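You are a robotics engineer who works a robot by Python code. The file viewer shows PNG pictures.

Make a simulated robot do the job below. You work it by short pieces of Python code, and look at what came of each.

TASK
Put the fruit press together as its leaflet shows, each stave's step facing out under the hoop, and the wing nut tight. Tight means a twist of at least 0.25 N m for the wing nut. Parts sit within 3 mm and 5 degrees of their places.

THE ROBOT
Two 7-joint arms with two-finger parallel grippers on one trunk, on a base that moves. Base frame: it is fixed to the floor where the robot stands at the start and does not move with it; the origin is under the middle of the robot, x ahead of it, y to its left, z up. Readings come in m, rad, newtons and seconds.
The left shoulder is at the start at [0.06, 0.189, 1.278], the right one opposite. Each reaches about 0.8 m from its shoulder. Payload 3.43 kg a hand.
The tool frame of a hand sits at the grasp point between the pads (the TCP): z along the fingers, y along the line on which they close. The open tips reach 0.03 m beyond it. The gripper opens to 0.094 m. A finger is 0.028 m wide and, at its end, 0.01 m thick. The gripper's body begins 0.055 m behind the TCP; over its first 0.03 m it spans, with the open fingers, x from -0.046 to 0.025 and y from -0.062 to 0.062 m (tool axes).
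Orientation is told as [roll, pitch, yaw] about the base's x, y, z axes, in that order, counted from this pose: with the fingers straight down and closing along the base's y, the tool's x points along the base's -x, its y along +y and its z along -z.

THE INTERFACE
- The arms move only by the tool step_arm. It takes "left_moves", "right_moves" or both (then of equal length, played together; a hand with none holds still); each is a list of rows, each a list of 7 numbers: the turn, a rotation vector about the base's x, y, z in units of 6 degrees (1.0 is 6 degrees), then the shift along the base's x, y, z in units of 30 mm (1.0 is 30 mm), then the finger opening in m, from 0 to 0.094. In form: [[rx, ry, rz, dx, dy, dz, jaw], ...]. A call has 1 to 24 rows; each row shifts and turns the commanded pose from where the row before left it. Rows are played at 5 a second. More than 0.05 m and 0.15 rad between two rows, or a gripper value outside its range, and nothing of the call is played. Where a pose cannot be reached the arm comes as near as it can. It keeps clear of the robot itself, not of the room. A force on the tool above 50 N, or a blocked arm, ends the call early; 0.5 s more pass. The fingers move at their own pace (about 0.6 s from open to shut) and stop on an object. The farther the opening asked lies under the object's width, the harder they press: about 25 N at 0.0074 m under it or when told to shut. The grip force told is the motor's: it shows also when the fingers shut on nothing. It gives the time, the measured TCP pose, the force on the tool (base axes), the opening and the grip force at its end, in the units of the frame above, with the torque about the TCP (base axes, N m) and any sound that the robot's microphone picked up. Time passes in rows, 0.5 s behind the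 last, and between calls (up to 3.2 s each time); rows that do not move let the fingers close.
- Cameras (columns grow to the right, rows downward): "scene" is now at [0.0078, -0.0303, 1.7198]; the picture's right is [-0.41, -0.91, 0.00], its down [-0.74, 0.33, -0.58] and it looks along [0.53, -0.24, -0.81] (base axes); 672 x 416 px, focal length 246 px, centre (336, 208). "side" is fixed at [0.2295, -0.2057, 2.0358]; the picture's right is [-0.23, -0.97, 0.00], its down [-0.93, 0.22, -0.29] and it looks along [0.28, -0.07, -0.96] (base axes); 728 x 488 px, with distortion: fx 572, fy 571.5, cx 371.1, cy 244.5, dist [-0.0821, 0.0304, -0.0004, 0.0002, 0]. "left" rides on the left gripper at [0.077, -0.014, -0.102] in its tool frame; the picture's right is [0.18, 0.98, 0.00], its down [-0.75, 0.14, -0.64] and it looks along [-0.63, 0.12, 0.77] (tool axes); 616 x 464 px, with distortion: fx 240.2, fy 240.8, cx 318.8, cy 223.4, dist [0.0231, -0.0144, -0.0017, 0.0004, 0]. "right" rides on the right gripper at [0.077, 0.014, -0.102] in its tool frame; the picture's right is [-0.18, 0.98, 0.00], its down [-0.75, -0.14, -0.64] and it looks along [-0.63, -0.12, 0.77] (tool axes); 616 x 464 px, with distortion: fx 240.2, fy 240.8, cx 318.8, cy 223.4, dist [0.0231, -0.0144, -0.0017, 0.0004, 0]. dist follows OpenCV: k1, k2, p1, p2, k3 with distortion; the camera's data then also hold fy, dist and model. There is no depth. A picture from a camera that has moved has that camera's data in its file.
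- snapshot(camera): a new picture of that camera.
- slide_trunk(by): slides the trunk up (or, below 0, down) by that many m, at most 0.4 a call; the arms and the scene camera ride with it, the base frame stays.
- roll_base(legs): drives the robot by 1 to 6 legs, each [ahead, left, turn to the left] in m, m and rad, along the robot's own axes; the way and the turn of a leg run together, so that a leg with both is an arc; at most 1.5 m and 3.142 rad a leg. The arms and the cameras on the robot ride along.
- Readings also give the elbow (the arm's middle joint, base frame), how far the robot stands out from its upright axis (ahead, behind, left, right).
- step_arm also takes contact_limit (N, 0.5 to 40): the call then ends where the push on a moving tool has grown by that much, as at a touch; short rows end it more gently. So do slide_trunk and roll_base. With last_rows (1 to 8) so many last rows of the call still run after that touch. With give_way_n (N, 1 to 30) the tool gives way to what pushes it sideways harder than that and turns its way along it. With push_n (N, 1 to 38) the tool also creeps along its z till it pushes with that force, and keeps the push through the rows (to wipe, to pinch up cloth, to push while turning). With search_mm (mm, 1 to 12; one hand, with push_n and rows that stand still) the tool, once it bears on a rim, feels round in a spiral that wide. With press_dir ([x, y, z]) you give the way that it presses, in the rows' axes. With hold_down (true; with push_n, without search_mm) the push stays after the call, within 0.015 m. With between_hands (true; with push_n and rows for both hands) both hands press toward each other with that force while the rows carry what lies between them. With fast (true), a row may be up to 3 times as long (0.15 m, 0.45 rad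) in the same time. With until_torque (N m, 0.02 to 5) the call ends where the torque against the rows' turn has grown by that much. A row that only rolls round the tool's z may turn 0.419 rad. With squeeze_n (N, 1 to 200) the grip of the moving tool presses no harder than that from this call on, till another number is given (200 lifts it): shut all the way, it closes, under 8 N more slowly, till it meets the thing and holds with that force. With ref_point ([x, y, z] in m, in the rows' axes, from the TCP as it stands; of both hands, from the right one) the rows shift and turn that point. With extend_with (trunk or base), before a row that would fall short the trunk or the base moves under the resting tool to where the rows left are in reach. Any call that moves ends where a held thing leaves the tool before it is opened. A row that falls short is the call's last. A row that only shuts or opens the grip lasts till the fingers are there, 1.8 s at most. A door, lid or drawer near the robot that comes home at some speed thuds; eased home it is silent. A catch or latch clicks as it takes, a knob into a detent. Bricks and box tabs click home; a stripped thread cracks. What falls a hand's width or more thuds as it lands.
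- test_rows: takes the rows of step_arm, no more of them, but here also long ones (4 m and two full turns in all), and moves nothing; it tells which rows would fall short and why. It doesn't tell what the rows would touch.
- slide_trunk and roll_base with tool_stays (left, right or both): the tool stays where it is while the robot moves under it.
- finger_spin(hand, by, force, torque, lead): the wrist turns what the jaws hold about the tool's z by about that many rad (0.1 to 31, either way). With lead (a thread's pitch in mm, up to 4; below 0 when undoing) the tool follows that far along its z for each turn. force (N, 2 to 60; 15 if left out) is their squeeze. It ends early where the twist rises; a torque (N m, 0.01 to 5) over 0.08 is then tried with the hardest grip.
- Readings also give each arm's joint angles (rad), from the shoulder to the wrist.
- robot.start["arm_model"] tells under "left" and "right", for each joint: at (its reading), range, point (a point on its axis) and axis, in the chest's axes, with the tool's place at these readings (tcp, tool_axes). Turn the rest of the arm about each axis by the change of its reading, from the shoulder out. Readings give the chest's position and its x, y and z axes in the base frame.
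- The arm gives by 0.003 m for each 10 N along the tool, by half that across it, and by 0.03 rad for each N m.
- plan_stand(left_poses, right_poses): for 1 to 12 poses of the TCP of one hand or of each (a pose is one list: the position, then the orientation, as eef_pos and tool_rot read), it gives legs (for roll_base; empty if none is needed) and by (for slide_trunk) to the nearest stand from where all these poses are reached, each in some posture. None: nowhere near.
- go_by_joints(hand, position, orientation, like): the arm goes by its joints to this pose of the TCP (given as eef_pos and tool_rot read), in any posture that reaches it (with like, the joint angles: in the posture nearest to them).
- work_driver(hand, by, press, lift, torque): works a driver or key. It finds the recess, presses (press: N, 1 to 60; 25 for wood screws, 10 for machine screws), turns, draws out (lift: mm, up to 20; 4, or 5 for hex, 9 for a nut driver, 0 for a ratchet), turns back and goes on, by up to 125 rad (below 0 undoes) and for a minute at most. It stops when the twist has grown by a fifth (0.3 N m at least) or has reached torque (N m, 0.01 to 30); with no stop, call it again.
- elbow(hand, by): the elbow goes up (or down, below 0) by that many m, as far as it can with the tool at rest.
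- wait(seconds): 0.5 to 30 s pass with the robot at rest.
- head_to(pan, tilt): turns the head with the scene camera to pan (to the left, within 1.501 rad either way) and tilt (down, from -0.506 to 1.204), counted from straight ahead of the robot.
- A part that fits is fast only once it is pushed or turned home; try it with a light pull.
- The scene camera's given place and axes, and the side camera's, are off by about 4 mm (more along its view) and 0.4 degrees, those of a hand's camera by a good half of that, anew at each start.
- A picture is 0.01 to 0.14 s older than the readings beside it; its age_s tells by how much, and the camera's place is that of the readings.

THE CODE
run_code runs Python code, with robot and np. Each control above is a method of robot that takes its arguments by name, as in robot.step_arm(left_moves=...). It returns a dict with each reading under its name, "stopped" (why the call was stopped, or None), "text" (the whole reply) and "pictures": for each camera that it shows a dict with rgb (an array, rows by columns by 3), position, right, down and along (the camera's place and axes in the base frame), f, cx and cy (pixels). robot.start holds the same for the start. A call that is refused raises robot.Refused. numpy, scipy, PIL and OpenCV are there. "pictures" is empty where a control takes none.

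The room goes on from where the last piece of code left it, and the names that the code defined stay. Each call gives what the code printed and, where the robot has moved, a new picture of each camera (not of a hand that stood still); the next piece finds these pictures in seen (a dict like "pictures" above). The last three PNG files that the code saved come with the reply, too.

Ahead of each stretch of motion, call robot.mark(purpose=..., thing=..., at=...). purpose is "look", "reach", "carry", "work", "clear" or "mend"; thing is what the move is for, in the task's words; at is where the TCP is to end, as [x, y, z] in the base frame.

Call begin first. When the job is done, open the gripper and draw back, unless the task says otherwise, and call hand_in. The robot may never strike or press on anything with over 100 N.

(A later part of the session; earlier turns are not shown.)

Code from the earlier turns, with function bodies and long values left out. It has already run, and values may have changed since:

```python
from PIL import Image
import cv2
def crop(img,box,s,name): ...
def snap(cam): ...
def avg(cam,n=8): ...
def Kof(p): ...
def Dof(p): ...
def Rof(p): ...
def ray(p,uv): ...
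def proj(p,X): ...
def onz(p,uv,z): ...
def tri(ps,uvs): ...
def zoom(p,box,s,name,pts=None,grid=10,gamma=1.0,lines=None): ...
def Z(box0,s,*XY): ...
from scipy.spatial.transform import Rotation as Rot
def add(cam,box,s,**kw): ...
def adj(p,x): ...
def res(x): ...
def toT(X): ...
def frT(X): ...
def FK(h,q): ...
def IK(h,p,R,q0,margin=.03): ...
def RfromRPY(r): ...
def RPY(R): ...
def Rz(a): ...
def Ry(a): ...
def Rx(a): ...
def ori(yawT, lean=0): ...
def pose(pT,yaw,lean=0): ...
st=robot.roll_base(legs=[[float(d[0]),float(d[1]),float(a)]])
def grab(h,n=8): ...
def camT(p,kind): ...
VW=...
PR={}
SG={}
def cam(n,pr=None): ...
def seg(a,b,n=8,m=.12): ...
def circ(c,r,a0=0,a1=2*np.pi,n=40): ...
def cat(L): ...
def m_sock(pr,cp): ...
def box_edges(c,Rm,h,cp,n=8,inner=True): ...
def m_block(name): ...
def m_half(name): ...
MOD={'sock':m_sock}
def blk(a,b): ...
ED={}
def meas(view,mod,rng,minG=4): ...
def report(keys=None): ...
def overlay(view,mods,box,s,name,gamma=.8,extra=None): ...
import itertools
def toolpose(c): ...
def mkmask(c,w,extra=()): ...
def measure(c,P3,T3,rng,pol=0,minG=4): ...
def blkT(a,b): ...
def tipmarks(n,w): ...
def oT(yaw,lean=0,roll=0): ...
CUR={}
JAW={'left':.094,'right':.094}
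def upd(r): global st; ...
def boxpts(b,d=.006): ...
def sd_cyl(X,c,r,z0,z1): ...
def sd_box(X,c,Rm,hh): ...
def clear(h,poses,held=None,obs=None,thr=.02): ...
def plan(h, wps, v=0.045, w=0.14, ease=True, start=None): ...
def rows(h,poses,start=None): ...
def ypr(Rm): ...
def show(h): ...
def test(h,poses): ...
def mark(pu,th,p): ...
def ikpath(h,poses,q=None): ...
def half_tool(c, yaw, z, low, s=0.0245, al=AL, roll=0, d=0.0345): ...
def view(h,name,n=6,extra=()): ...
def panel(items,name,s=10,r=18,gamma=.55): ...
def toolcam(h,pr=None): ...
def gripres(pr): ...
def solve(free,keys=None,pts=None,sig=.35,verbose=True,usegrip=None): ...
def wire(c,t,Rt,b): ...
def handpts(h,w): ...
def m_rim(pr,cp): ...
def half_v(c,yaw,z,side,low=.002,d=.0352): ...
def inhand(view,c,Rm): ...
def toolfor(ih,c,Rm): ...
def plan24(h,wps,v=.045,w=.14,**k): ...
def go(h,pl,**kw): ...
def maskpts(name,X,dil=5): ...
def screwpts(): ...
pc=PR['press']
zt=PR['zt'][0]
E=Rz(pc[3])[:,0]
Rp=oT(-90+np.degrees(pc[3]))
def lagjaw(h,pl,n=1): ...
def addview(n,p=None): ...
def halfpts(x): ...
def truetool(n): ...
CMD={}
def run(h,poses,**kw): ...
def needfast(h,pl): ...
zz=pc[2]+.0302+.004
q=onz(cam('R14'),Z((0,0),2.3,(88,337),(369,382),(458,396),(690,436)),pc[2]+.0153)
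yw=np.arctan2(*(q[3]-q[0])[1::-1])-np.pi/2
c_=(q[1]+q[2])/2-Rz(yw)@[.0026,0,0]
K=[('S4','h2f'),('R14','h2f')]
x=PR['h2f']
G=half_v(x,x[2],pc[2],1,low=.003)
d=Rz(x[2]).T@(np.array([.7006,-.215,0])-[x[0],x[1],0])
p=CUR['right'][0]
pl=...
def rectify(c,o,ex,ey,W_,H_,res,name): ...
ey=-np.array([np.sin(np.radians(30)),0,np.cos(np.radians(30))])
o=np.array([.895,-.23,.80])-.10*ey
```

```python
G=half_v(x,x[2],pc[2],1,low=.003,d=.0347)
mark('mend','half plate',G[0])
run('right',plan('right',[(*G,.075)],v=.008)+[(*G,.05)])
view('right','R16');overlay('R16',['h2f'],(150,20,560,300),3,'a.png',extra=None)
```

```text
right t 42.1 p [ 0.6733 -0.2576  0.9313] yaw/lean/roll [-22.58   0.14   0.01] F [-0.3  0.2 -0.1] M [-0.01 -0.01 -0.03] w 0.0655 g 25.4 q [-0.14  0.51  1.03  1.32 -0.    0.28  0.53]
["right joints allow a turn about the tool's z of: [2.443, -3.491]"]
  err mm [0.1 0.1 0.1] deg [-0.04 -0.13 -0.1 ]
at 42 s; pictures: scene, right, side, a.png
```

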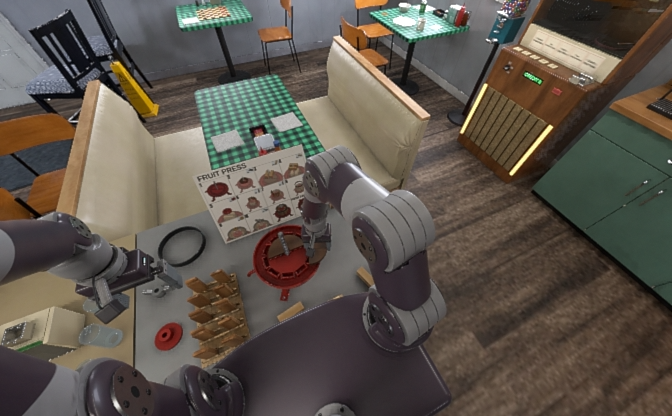

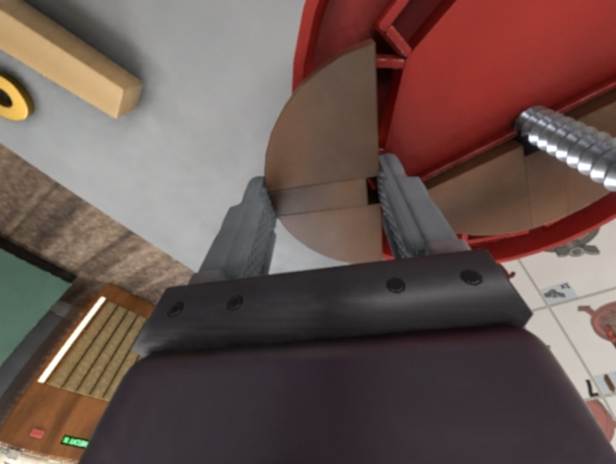

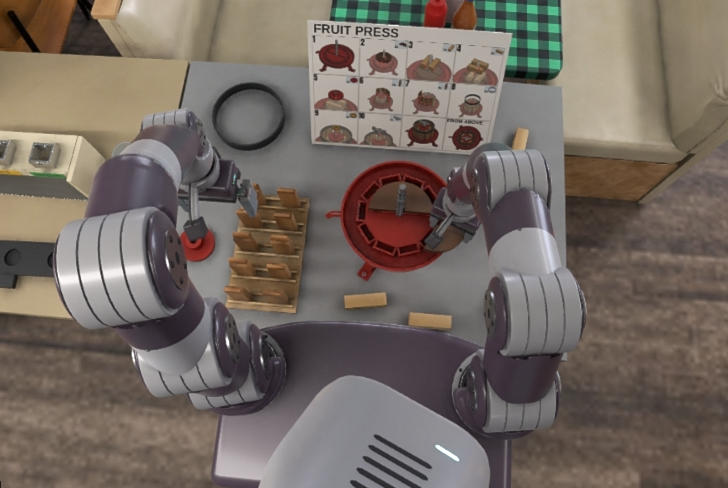

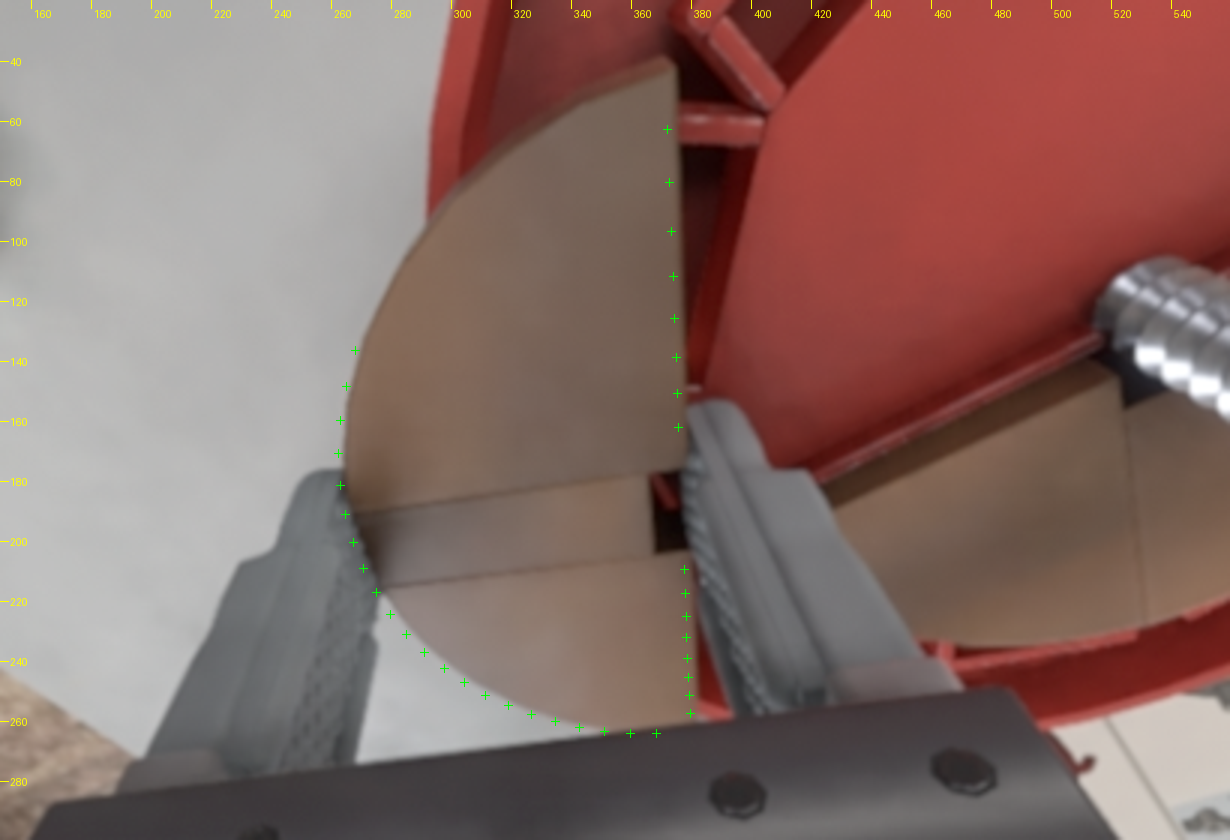

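```python
def ontool(h,uv,z):
    return onz(toolcam(h),uv,z)
q=ontool('right',Z((150,20),3,(650,475),(655,553),(360,512),(384,586),(677,66),(698,700)),.0165);print(q)
yw=np.arctan2(q[4,1]-q[5,1],q[4,0]-q[5,0]);print(np.degrees(yw))
Rih=Rz(yw)@np.array([[0,-1,0],[-1,0,0],[0,0,-1.]]);a=q[:2].mean(0)-Rih[:,0]*.0093;IH=(np.r_[a[:2],.0325],Rih);print(IH)
P2=toolfor(IH,pc[:3]-.030*E,Rz(np.pi+pc[3]));print(P2[0],ypr(P2[1]))
held=np.concatenate([circ([0,0,z],.068,-1.55,1.55,20)[0] for z in(0,.015)]+[seg([.002,-.068,z],[.002,.068,z],20,0)[0] for z in(0,.015)])@IH[1].T+IH[0]
p=CUR['right'][0]
pl=plan24('right',[(p+[-.003,-.004,.028],None,None,.008),([.63,-.215,.96],oT(-55),None,.03),(P2[0]+[-.008,0,.02],P2[1],None,.01),(P2[0]+[0,0,.0008],P2[1],None)],v=.02)
pl=pl+[(pl[-1][0],P2[1],JAW['right'])]
print(len(pl),clear('right',pl,held))
mark('mend','half plate',P2[0])
go('right',pl)
view('right','R17');overlay('R17',['sock','h1d'],(150,0,616,300),3,'a.png')
```

```text
[[ 0.0086  0.0251  0.0165]
 [-0.009   0.0251  0.0165]
 [ 0.0108 -0.0294  0.0165]
 [-0.0071 -0.0301  0.0165]
 [ 0.0673  0.032   0.0165]
 [-0.0534  0.0326  0.0165]]
-0.2875537229824896
(array([-0.0002,  0.0344,  0.0325]), array([[-0.005, -1.   ,  0.   ],
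       [-1.   ,  0.005,  0.   ],
       [ 0.   ,  0.   , -1.   ]]))
[ 0.6342 -0.1465  0.9305] [-90.42  -0.     0.  ]
14 {('fing', 'screw'): (0.0155, 13), ('fing', 'tray'): (0.0033, 13), ('fing', 'halves'): (-0.0113, 12), ('body', 'screw'): (0.0077, 13), ('held', 'tray'): (0.0008, 12), ('held', 'halves'): (-0.0096, 11)}
right t 45.2 p [ 0.6325 -0.1463  0.9328] yaw/lean/roll [-90.65   0.04  -0.11] F [-1.5 -0.2  2.4] M [-0.03  0.17 -0.05] w 0.0653 g 25.0 q [-0.48  0.48  1.06  1.32  0.    0.28  2.05]
["right joints allow a turn about the tool's z of: [0.873, -5.061]"]
  err mm [-1.6  0.2  1.5] deg [-0.04  0.11 -0.23]
at 45 s; pictures: scene, right, side, a.png
```

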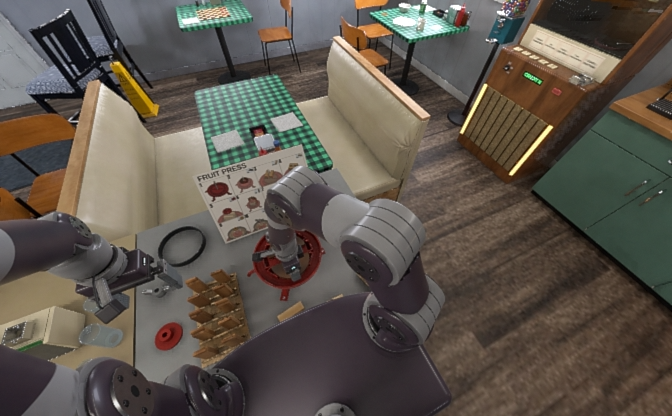

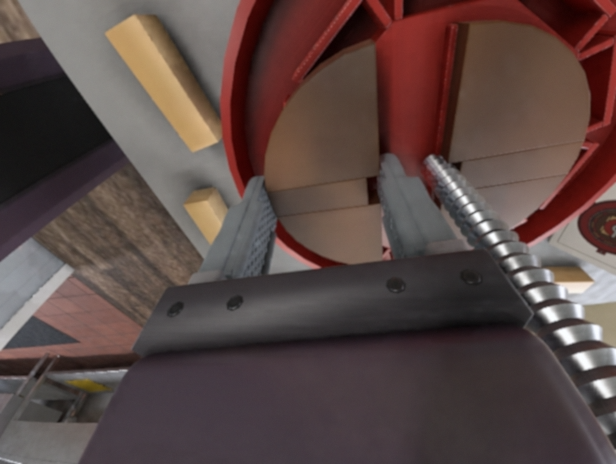

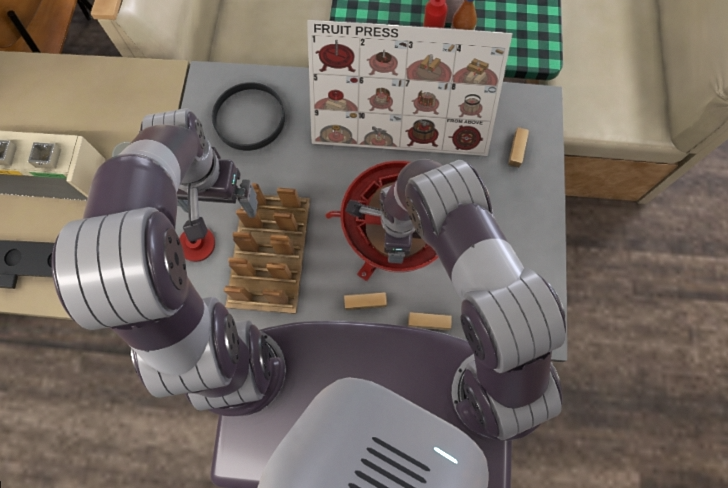

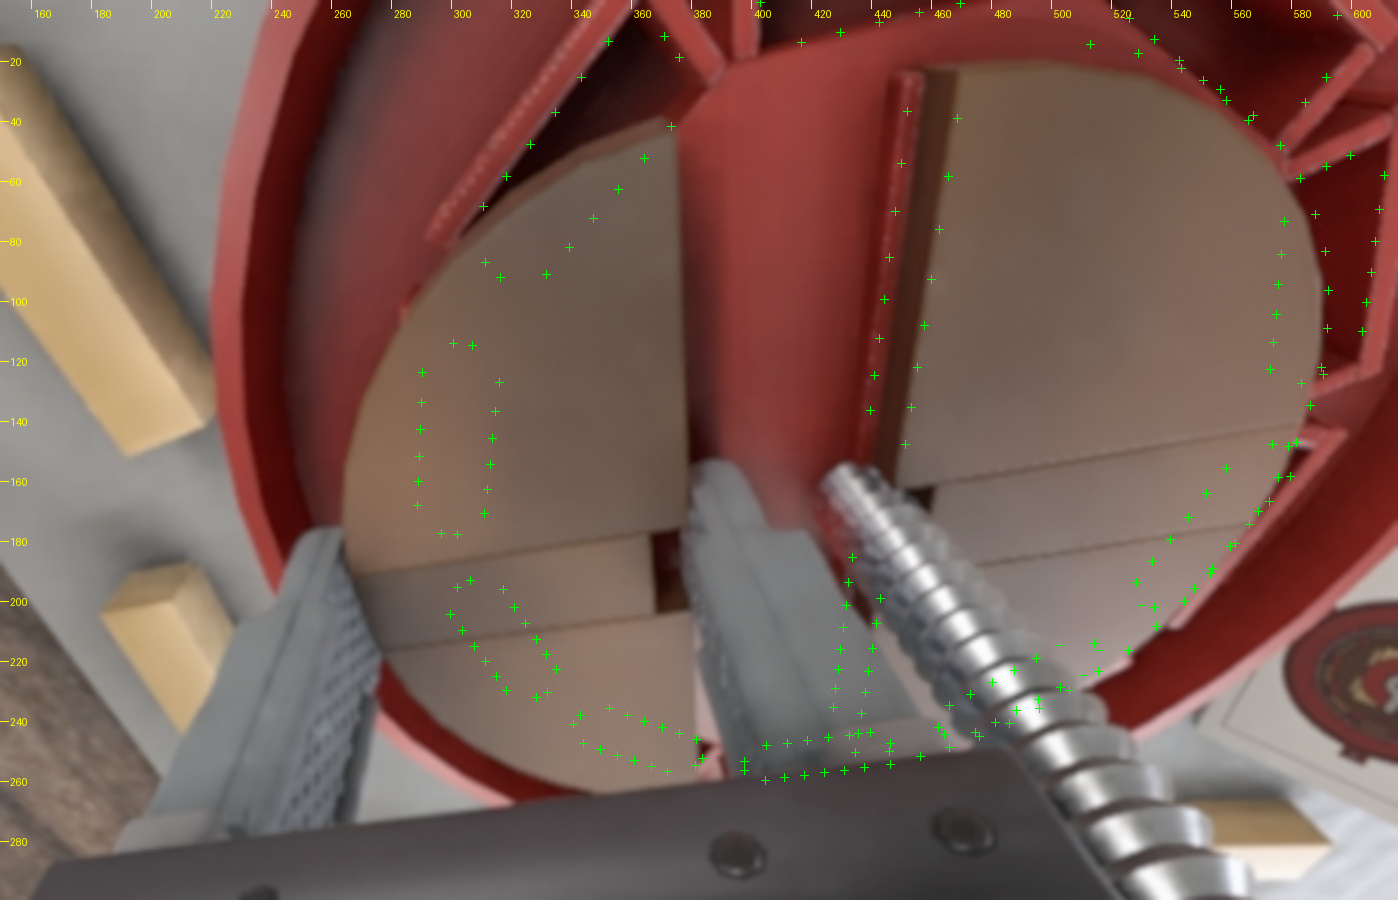

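```python
mark('mend','half plate',pc[:3]-.0765*E+[0,0,.0332])
p,Rm=CMD['right']
run('right',[(p,Rm,.074)])
B=pc[:3]-.115*E+[0,0,.0302+.003]
pl=lagjaw('right',plan('right',[(p+[0,0,.024],Rp,.074,.004),(B+[0,0,.022],Rp,.001,.006),(B,Rp,.001)],v=.015))
go('right',pl)
view('right','R18');PR['h2d']=np.r_[pc[:2]-.031*E[:2],np.pi,pc[2]];overlay('R18',['h2d'],(200,0,616,300),3,'a.png')
```

```text
right t 45.8 p [ 0.6345 -0.1463  0.9311] yaw/lean/roll [-90.73   0.14  -0.28] F [ 0.6 -0.5 -0.3] M [ 0.   -0.01  0.  ] w 0.0745 g 0.1 q [-0.48  0.49  1.06  1.31  0.    0.28  2.05]
['left_mean force: [0.25, 0.28, 0.22]', 'right_mean force: [-0.31, 0.27, 1.04]', "right joints allow a turn about the tool's z of: [0.873, -5.061]"]
  err mm [ 1.   0.2 -0.7] deg [-0.12  0.24 -0.22]
right t 47.8 p [ 0.5849 -0.1477  0.9297] yaw/lean/roll [-90.31  -0.22   0.21] F [-0.6  0.1  0.1] M [-0.01  0.02 -0.03] w 0.0 g 16.8 q [-0.55  0.38  1.15  1.45  0.    0.15  2.12]
["right joints allow a turn about the tool's z of: [0.873, -5.061]"]
  err mm [ 1.4 -1.  -1.4] deg [ 0.21 -0.21 -0.18]
at 48 s; pictures: scene, right, side, a.png
```

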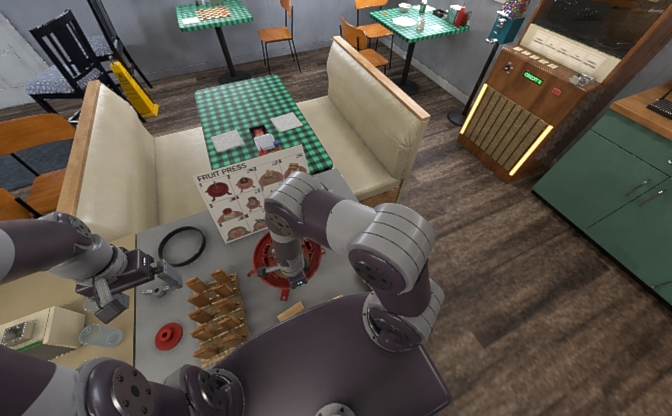

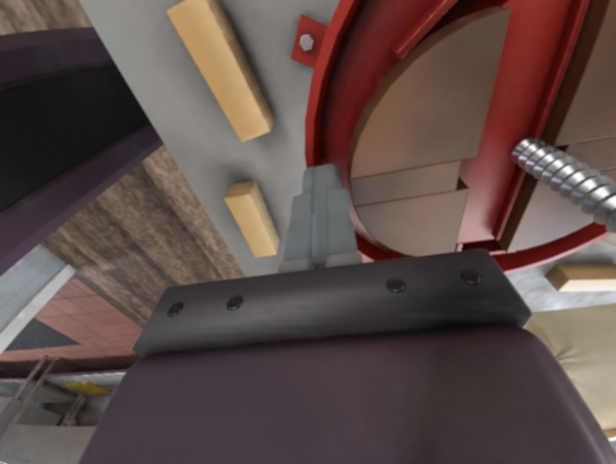

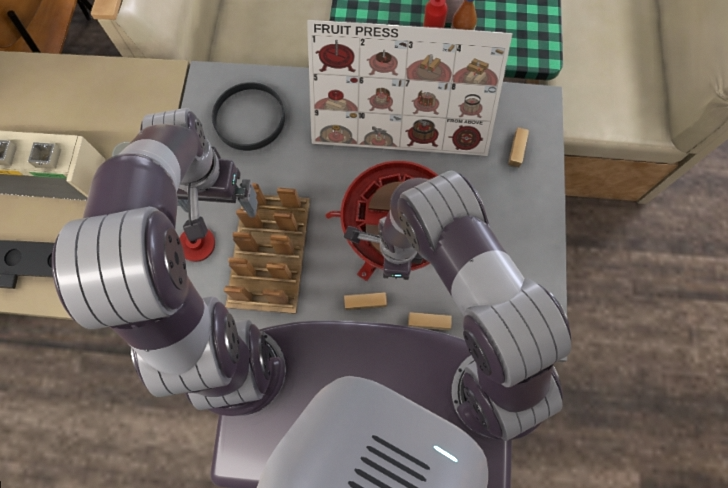

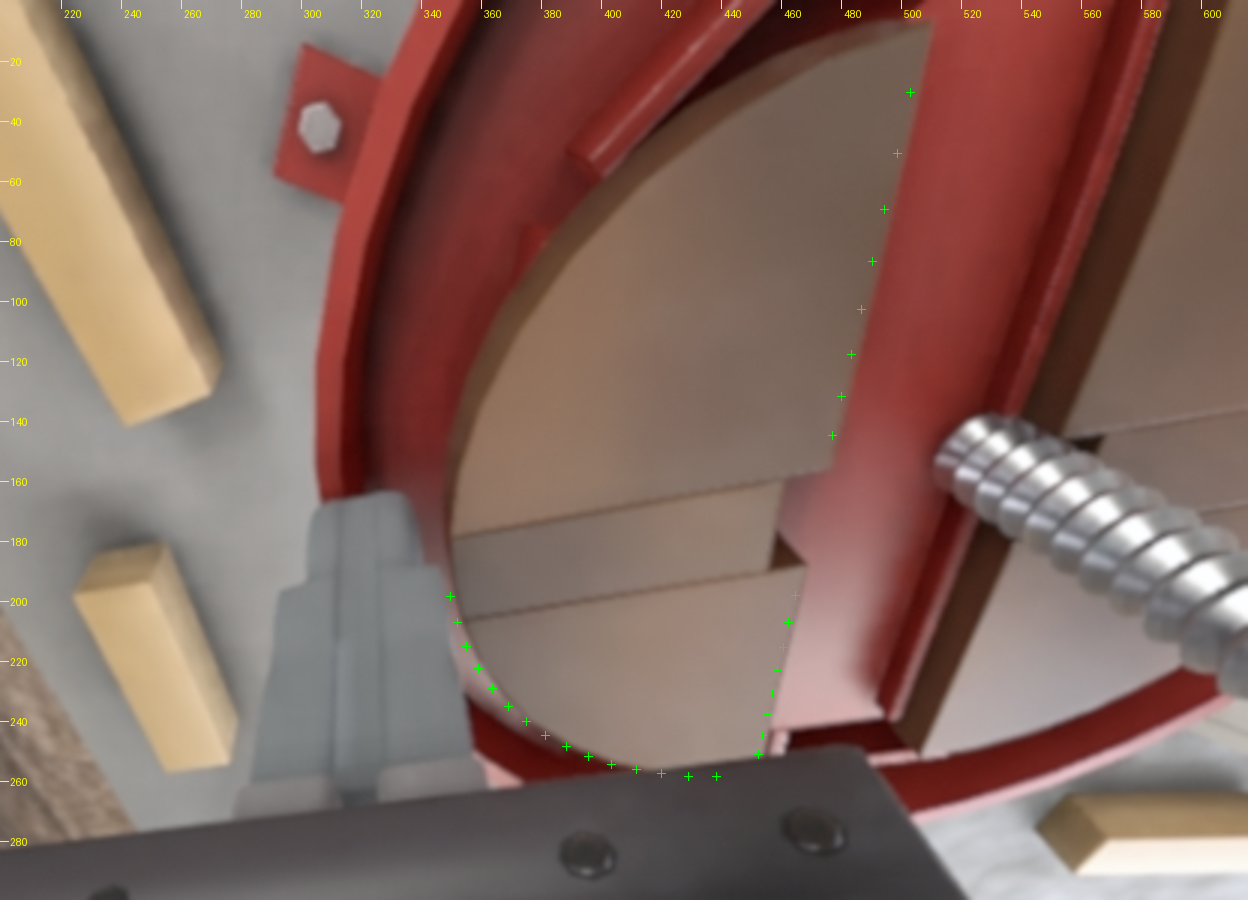

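```python
B2=pc[:3]-.0758*E+[0,0,.0302+.003]
mark('mend','half plate',B2)
run('right',plan('right',[(B2,Rp,.001)],v=.005,ease=False),contact_limit=5)
view('right','R19');PR['h2d']=np.r_[pc[:2],np.pi,pc[2]];overlay('R19',['h2d','h1d'],(250,0,616,300),3,'a.png')
def block_tool(c,yaw,z,al=22,s=.030,low=.008):
    Rm=oT(yaw,al);tip=np.array([c[0],c[1],z+low+.0137*np.sin(np.radians(al))])-Rz(np.radians(yaw))@np.array([s,0,0])
    return tip-.0302*Rm[:,2],Rm
z1=pc[2]+.0153;OFF=.0235;N_=Rz(pc[3])[:,1]
GC=block_tool(PR['bC2'],np.degrees(PR['bC2'][2])-180,zt);PC=block_tool(pc[:3]+OFF*N_,np.degrees(pc[3]),z1)
GD=block_tool(PR['bD'],np.degrees(PR['bD'][2]),zt);PD=block_tool(pc[:3]-OFF*N_,np.degrees(pc[3]),z1)
p=CUR['right'][0]
seq=plan('right',[(p+[-.015,0,.035],None,.001),([.58,-.33,.95],oT(-140,15),.045),(GC[0]+[0,0,.04],GC[1],.045),(*GC,.045),(GC[0]+[0,0,.1],None,None),([.56,-.27,.98],oT(-80,5),None),([.58,-.12,.98],PC[1],None),(*PC,None)])
print(ikpath('right',seq)[::3].round(2));test('right',seq);print(clear('right',[(*PC,.034),(*PD,.034)]))
```

```text
right t 49.8 p [ 0.6223 -0.1461  0.9302] yaw/lean/roll [-90.28  -0.21   0.2 ] F [-0.1 -0.3  0.3] M [ 0.01 -0.01 -0.01] w 0.0 g 17.5 q [-0.49  0.46  1.08  1.36  0.01  0.24  2.06]
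["right joints allow a turn about the tool's z of: [0.873, -5.061]"]
  err mm [-0.5  0.7 -0.9] deg [ 0.2  -0.2  -0.15]
[[-0.51  0.36  1.08  1.44  0.01  0.25  2.07  0.  ]
 [-0.33  0.27  1.16  1.5  -0.22  0.31  2.49  0.  ]
 [-0.09  0.26  1.23  1.45 -0.37  0.41  2.78  0.  ]
 [ 0.11  0.51  1.25  1.23 -0.36  0.49  2.97  0.  ]
 [ 0.16  0.34  1.41  1.13 -0.29  0.63  2.94  0.  ]
 [ 0.05  0.15  1.43  1.3  -0.33  0.55  2.74  0.  ]
 [-0.07  0.03  1.44  1.43 -0.39  0.43  2.51  0.  ]
 [-0.17 -0.05  1.42  1.57 -0.44  0.29  2.26  0.  ]
 [-0.3  -0.12  1.44  1.62 -0.56  0.21  2.11  0.  ]
 [-0.52 -0.23  1.59  1.5  -0.8   0.26  2.14  0.  ]
 [-0.69 -0.22  1.63  1.44 -1.11  0.27  2.2   0.  ]
 [-0.79 -0.17  1.63  1.37 -1.44  0.27  2.22  0.  ]
 [-0.62  0.19  1.45  1.16 -1.48  0.22  2.07  0.  ]]
test: every row is in reach
{('fing', 'screw'): (0.0091, 1), ('fing', 'halves'): (0.0079, 1), ('body', 'screw'): (0.0104, 0)}
at 50 s; pictures: scene, right, side, a.png
```

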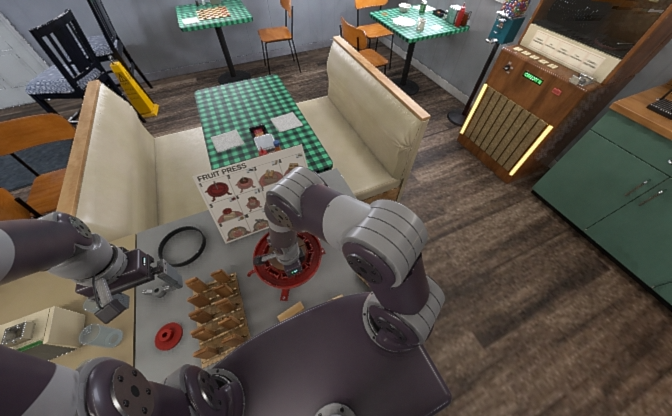

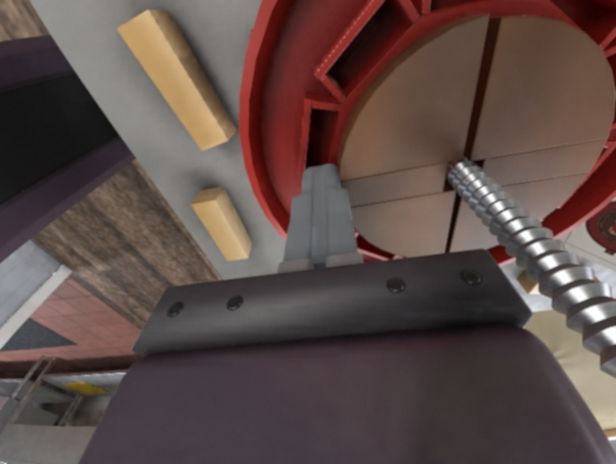

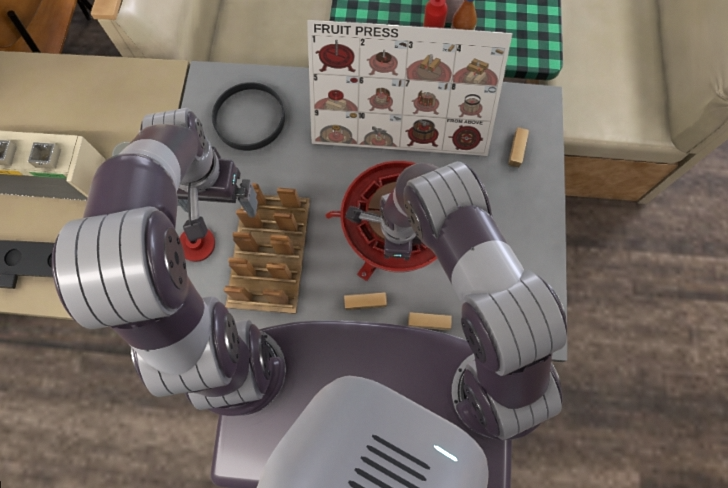

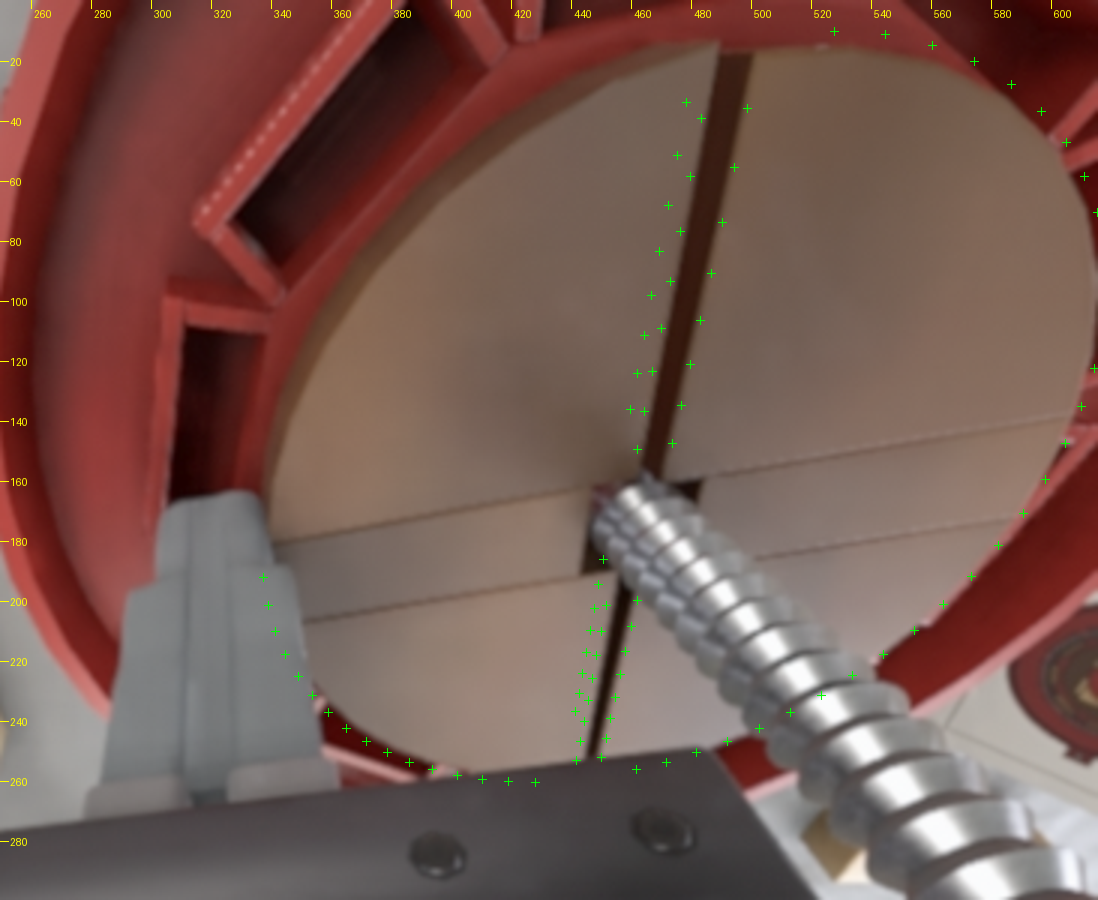

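```python
p=CUR['right'][0]
pl=lagjaw('right',plan24('right',[(p+[-.02,0,.012],None,.001,.005),([.585,-.16,.975],None,.001,.02),([.565,-.30,.965],oT(-115,8),.04,.04),(GC[0]+[0,0,.05],GC[1],.046,.02),(GC[0]+[0,0,.0],GC[1],.046)],v=.035))
print(len(pl),clear('right',pl[1:],thr=.03));test('right',pl)
mark('reach','block',GC[0])
go('right',pl)
view('right','R20');overlay('R20',['bC2'],(200,80,480,300),4,'a.png')
```

```text
15 {('fing', 'table'): (0.0081, 13)}
test: every row is in reach
right t 53.4 p [ 0.5569 -0.3757  0.8423] yaw/lean/roll [-162.72   22.05    0.04] F [-0.4 -0.5 -0.1] M [-0.02  0.   -0.01] w 0.0452 g 0.1 q [ 0.16  0.73  1.3   0.98 -0.35  0.51  3.01]
["right joints allow a turn about the tool's z of: [0.0, -6.283]"]
  err mm [-1.8  0.1  1.2] deg [-0.05  0.03  0.13]
at 53 s; pictures: scene, right, side, a.png
```

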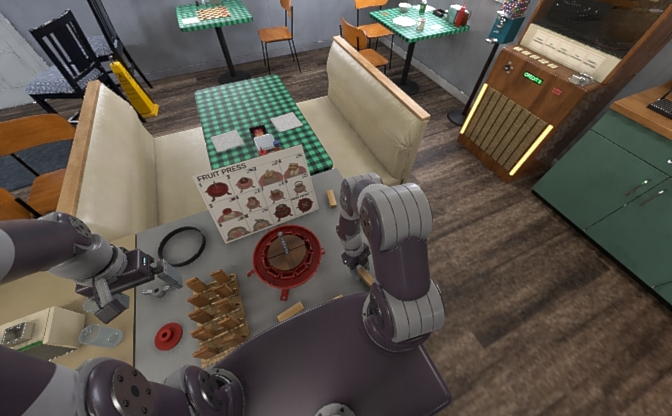

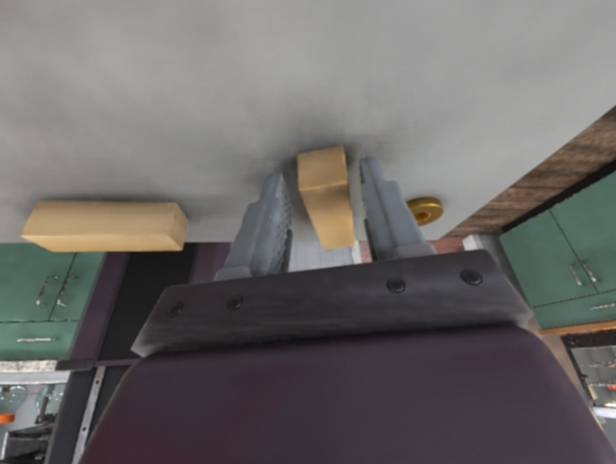

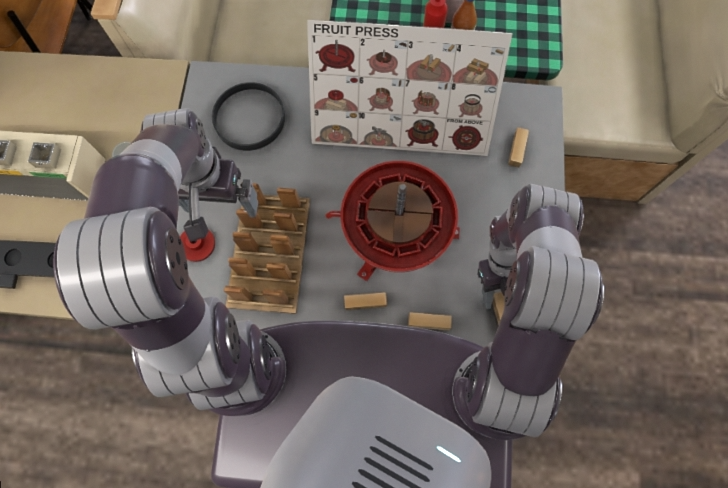

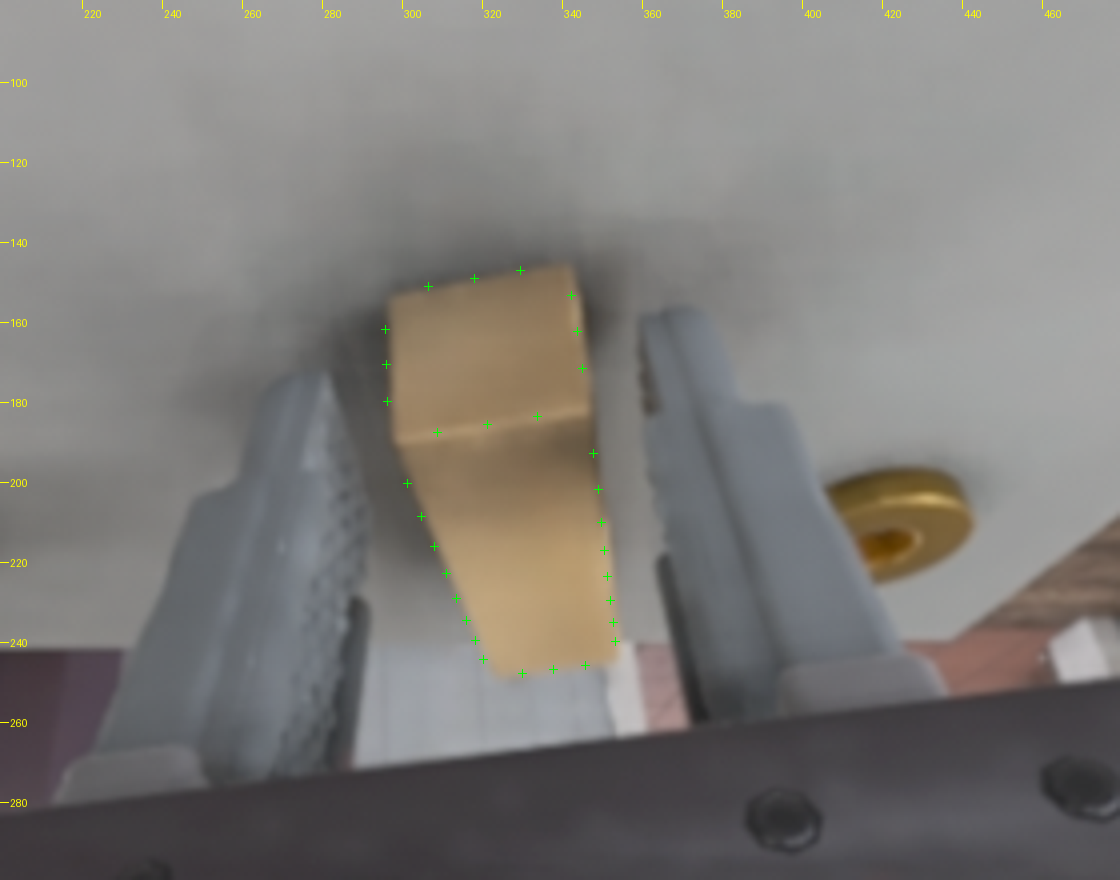

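```python
def tview(name):
    c=dict(VW[name]);t,Rt=toolpose(c);c['position']=Rt.T@(c['position']-t)
    c['right'],c['down'],c['along']=Rof(VW[name])@Rt
    VW['T']=c;PR['v_T']=np.zeros(6);return c
def fit_inhand(name,edges,ih,sig=(.002,.03),rngs=(4,2,1.5),png=None,box=(220,100,440,290)):
    tview(name);PR['ih']=np.zeros(6);SG['ih']=(np.zeros(6),np.r_[np.ones(3)*sig[0],np.ones(3)*sig[1]])
    pose=lambda pr:(ih[0]+pr['ih'][:3],Rot.from_rotvec(pr['ih'][3:]).as_matrix()@ih[1])
    MOD['ih']=lambda pr,cp:edges(*pose(pr),cp,pr)
    for rng in rngs:meas('T','ih',rng,3);solve(['ih'],[('T','ih')],[],verbose=rng==rngs[-1])
    report([('T','ih')])
    if png:overlay('T',['ih'],box,4,png)
    out=pose(PR);del ED['T','ih'];PR.pop('ih');MOD.pop('ih');PR.pop('v_T');return out
def blk_edges(c,Rm,cp,pr):
    l,w,h=pr['bdim'];return box_edges(c+Rm[:,2]*h/2,Rm,np.array([l,w,h])/2,cp)
def blk_pts(ih):
    l,w,h=PR['bdim'];return boxpts(((-l/2,l/2),(-w/2,w/2),(0,h)),.006)@ih[1].T+ih[0]
def lightmask(name,w):
    c=VW[name];t,Rt=toolpose(c);m=np.zeros(c['rgb'].shape[:2],np.uint8);q=toolcam(c['kind'])
    B=[((-.046,.025),(-.05,.05),(-.085,-.056))]
    for s in(-1,1):B+=[((-.0135,.0135),(s*(w/2+.001),s*(w/2+.011)),(-.055,.030)),((-.015,.015),(s*(w/2+.001),s*(w/2+.016)),(-.06,0.008))]
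    for b in B:cv2.fillConvexPoly(m,cv2.convexHull(np.clip(proj(q,np.array(list(itertools.product(*b)))),-2000,2000).astype(np.int32)),1)
    m[330:]=1;c['mask']=cv2.dilate(m,np.ones((3,3)))>0
mark('reach','block',GC[0])
run('right',[(*GC,.034),(*GC,.0)])
IH0=(GC[1].T@(np.r_[PR['bC2'][:2],zt]-GC[0]),GC[1].T@Rz(PR['bC2'][2]-np.pi))
held=blk_pts(IH0)
p=CUR['right'][0]
pl=plan24('right',[(p+[0.005,0,.09],None,None,.03),([.57,-.27,.985],oT(-80,5),None,.05),([.585,-.125,.985],PC[1],None,.025),(PC[0]+[-.003,.007,.012],PC[1],None)],v=.04)
print(len(pl),clear('right',pl,held,thr=.025));test('right',pl)
```

```text
right t 54.1 p [ 0.5582 -0.3754  0.8416] yaw/lean/roll [-162.71   22.13   -0.11] F [1.1 0.1 1.5] M [-0.01  0.02 -0.01] w 0.0272 g 25.0 q [ 0.16  0.74  1.29  0.97 -0.35  0.52  3.01]
["right joints allow a turn about the tool's z of: [0.0, -6.283]"]
  err mm [-0.5  0.4  0.5] deg [0.07 0.15 0.13]
24 {('fing', 'screw'): (0.0207, 23), ('fing', 'halves'): (0.0199, 23), ('body', 'screw'): (0.015, 23), ('held', 'screw'): (0.0039, 21), ('held', 'halves'): (0.0118, 23)}
test: every row is in reach
at 54 s; pictures: scene, right, side
```

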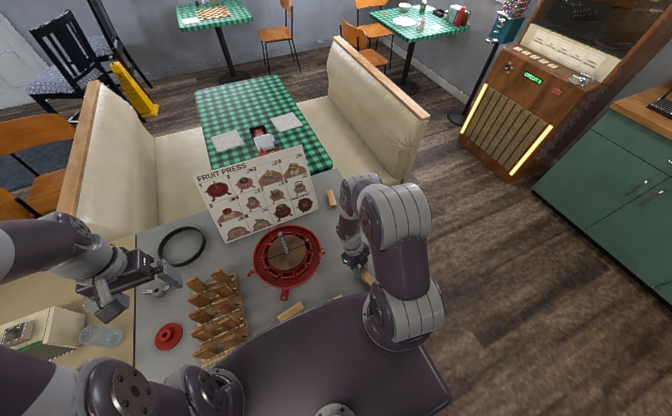

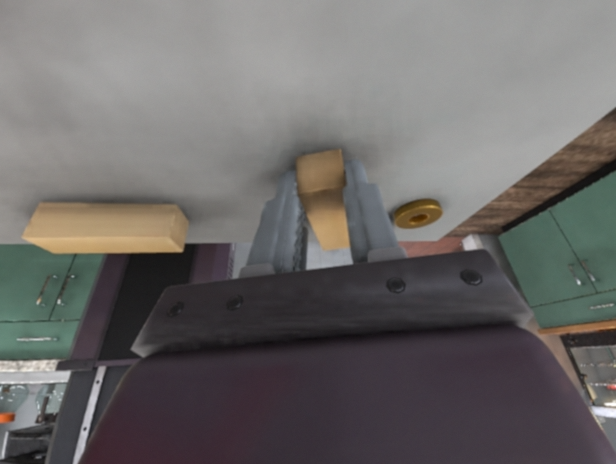

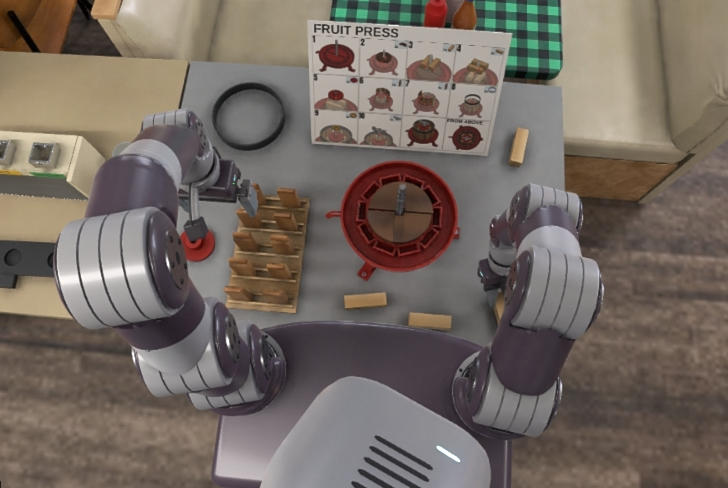

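```python
pl=plan24('right',[(p+[0.005,0,.09],None,None,.03),([.565,-.26,.985],oT(-75,5),None,.05),([.58,-.085,.985],oT(0,22),None,.025),(PC[0]+[-.003,.011,.012],PC[1],None)],v=.04)
print(len(pl),clear('right',pl,held,thr=.025));test('right',pl)
mark('carry','block',PC[0])
go('right',pl)
view('right','R21');lightmask('R21',.027)
IH=fit_inhand('R21',blk_edges,IH0,png='a.png');print(IH[0]-IH0[0],np.degrees(Rot.from_matrix(IH[1]@IH0[1].T).as_rotvec()))
overlay('R21',['sock','h1d','h2d'],(100,60,540,300),3,'b.png')
```

```text
24 {('fing', 'screw'): (0.0237, 23), ('fing', 'halves'): (0.0199, 23), ('body', 'screw'): (0.0167, 23), ('held', 'screw'): (0.0129, 23), ('held', 'halves'): (0.0118, 23)}
test: every row is in reach
right t 59.3 p [ 0.6547 -0.1119  0.9659] yaw/lean/roll [-0.03 22.13  0.19] F [-0.2  0.3 -0.6] M [-0.    0.01  0.  ] w 0.0272 g 24.8 q [-0.66  0.17  1.44  1.18 -1.38  0.23  1.99]
["right joints allow a turn about the tool's z of: [1.396, -6.109]"]
  err mm [ 0.4  0.5 -0.5] deg [ 0.19 -0.13  0.1 ]
ih [ 0.0006  0.0004 -0.0009 -0.0134 -0.0111  0.0023] +- [0.0004 0.0004 0.0006 0.0179 0.0042 0.0045]
T ih 15 0.20 | 
[ 0.0006  0.0004 -0.0009] [-0.7672 -0.6349  0.131 ]
at 59 s; pictures: scene, right, side, a.png, b.png
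```

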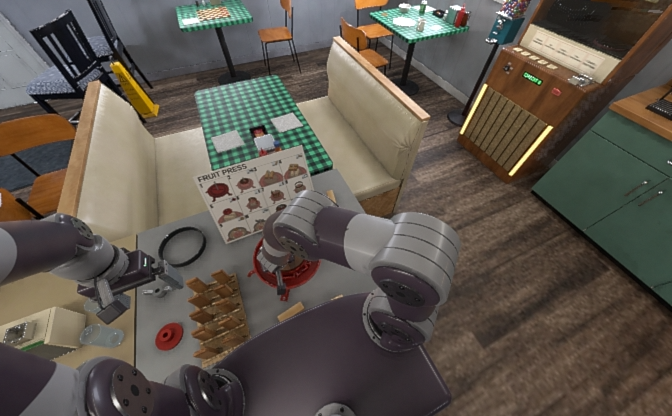

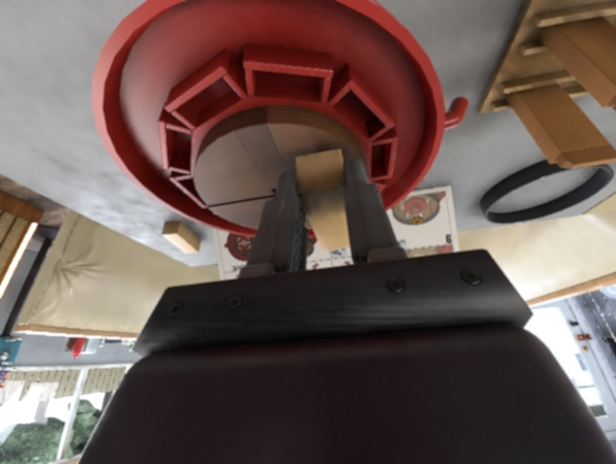

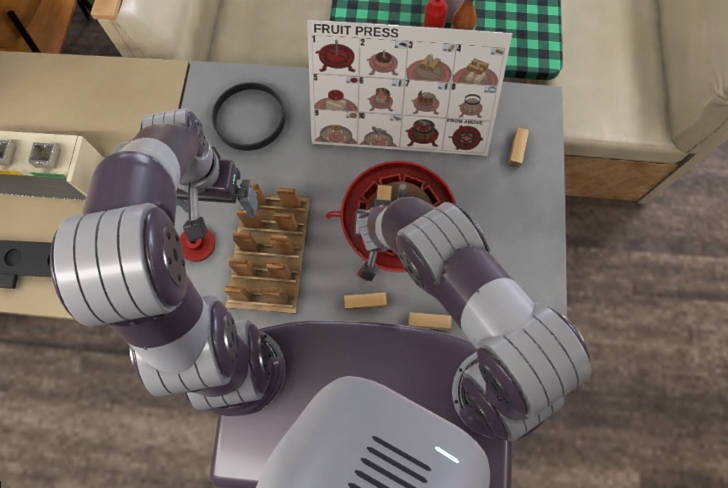

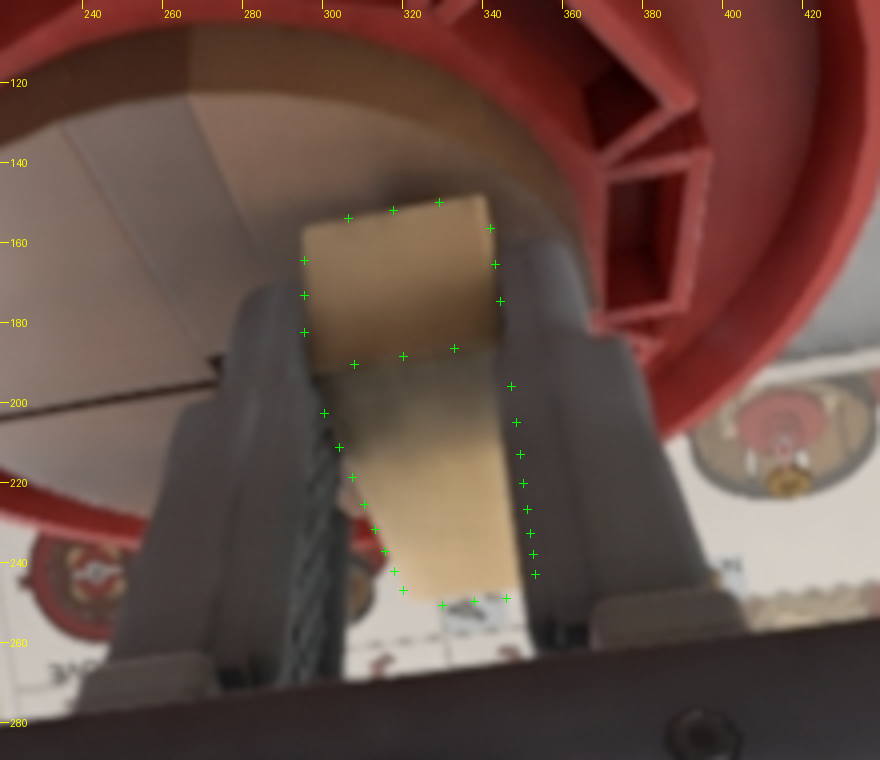

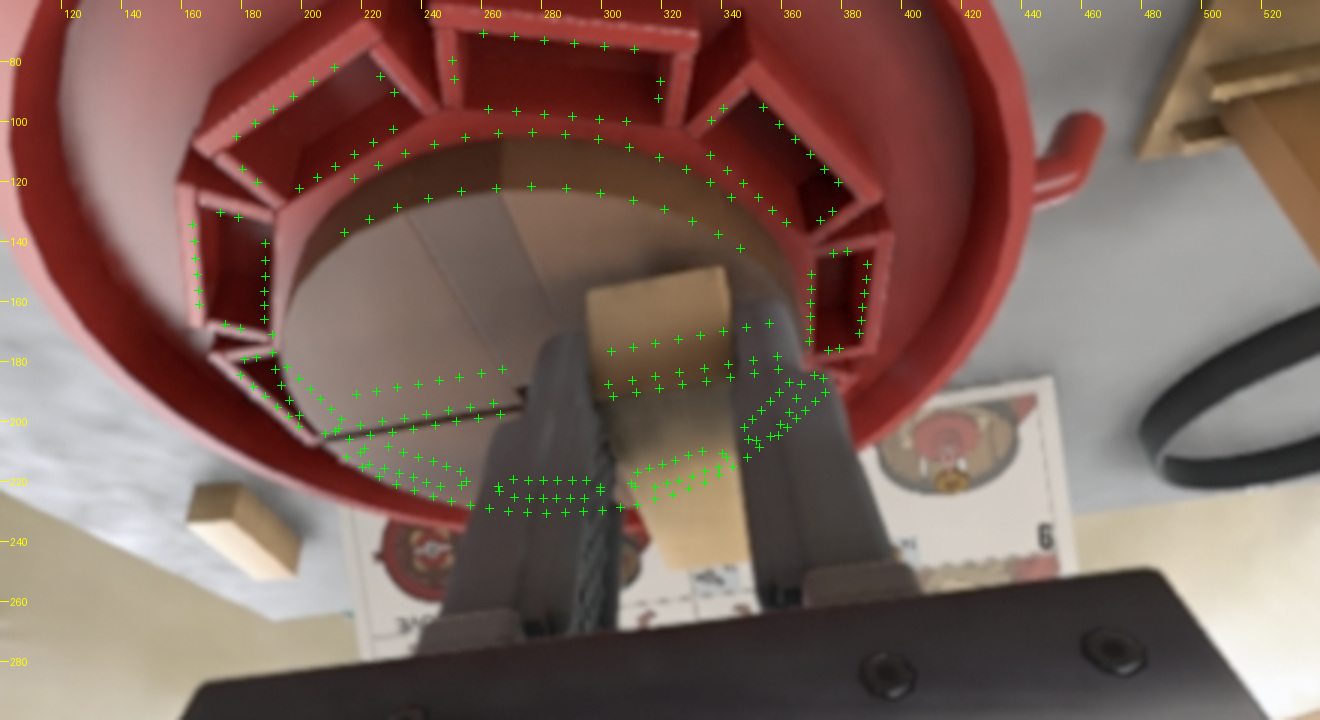

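```python
def tidy(ih,ih0):
    d=ih[0]-ih0[0];d[1]=0;r=Rot.from_matrix(ih[1]@ih0[1].T).as_rotvec()*[0,.5,0]
    return ih0[0]+d,Rot.from_rotvec(r).as_matrix()@ih0[1]
def setdown(h,T,jaw,v=.006):
    run(h,plan(h,[(T[0],T[1],None)],v=v)+[(T[0],T[1],JAW[h])]*1)
    F=toT(st[h+'_contact_force']);p,Rm=CMD[h]
    run(h,[(p,Rm,jaw)])
IH=tidy(IH,IH0);PC=toolfor(IH,np.r_[(pc[:3]+OFF*N_)[:2],z1-.0003],Rz(pc[3]))
mark('carry','block',PC[0])
setdown('right',PC,.034)
view('right','R22');lightmask('R22',.034)
PR['b1']=np.r_[(pc[:3]+OFF*N_)[:2],0,z1];MOD['b1']=m_block('b1');overlay('R22',['b1','sock'],(150,60,450,300),4,'a.png')
```

```text
right t 60.6 p [ 0.6579 -0.1228  0.9554] yaw/lean/roll [ 0.12 21.93 -0.14] F [-0.5  0.3  3.7] M [ 0.01 -0.19  0.04] w 0.0272 g 24.8 q [-0.62  0.18  1.48  1.12 -1.42  0.22  1.99]
["right joints allow a turn about the tool's z of: [1.396, -6.109]"]
  err mm [-0.5  0.6  1.7] deg [-0.14 -0.24  0.24]
right t 61.6 p [ 0.658  -0.1223  0.9552] yaw/lean/roll [ 0.06 21.81 -0.22] F [ 0.7  0.1 -0.5] M [0.01 0.01 0.02] w 0.0342 g 0.0 q [-0.62  0.18  1.48  1.13 -1.41  0.22  1.99]
['left_mean force: [0.03, 0.09, 0.07]', 'right_mean force: [-0.25, -0.08, 0.16]', "right joints allow a turn about the tool's z of: [1.396, -6.109]"]
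  err mm [-0.2  0.8  0.8] deg [-0.17 -0.03  0.09]
at 62 s; pictures: scene, right, side, a.png
```

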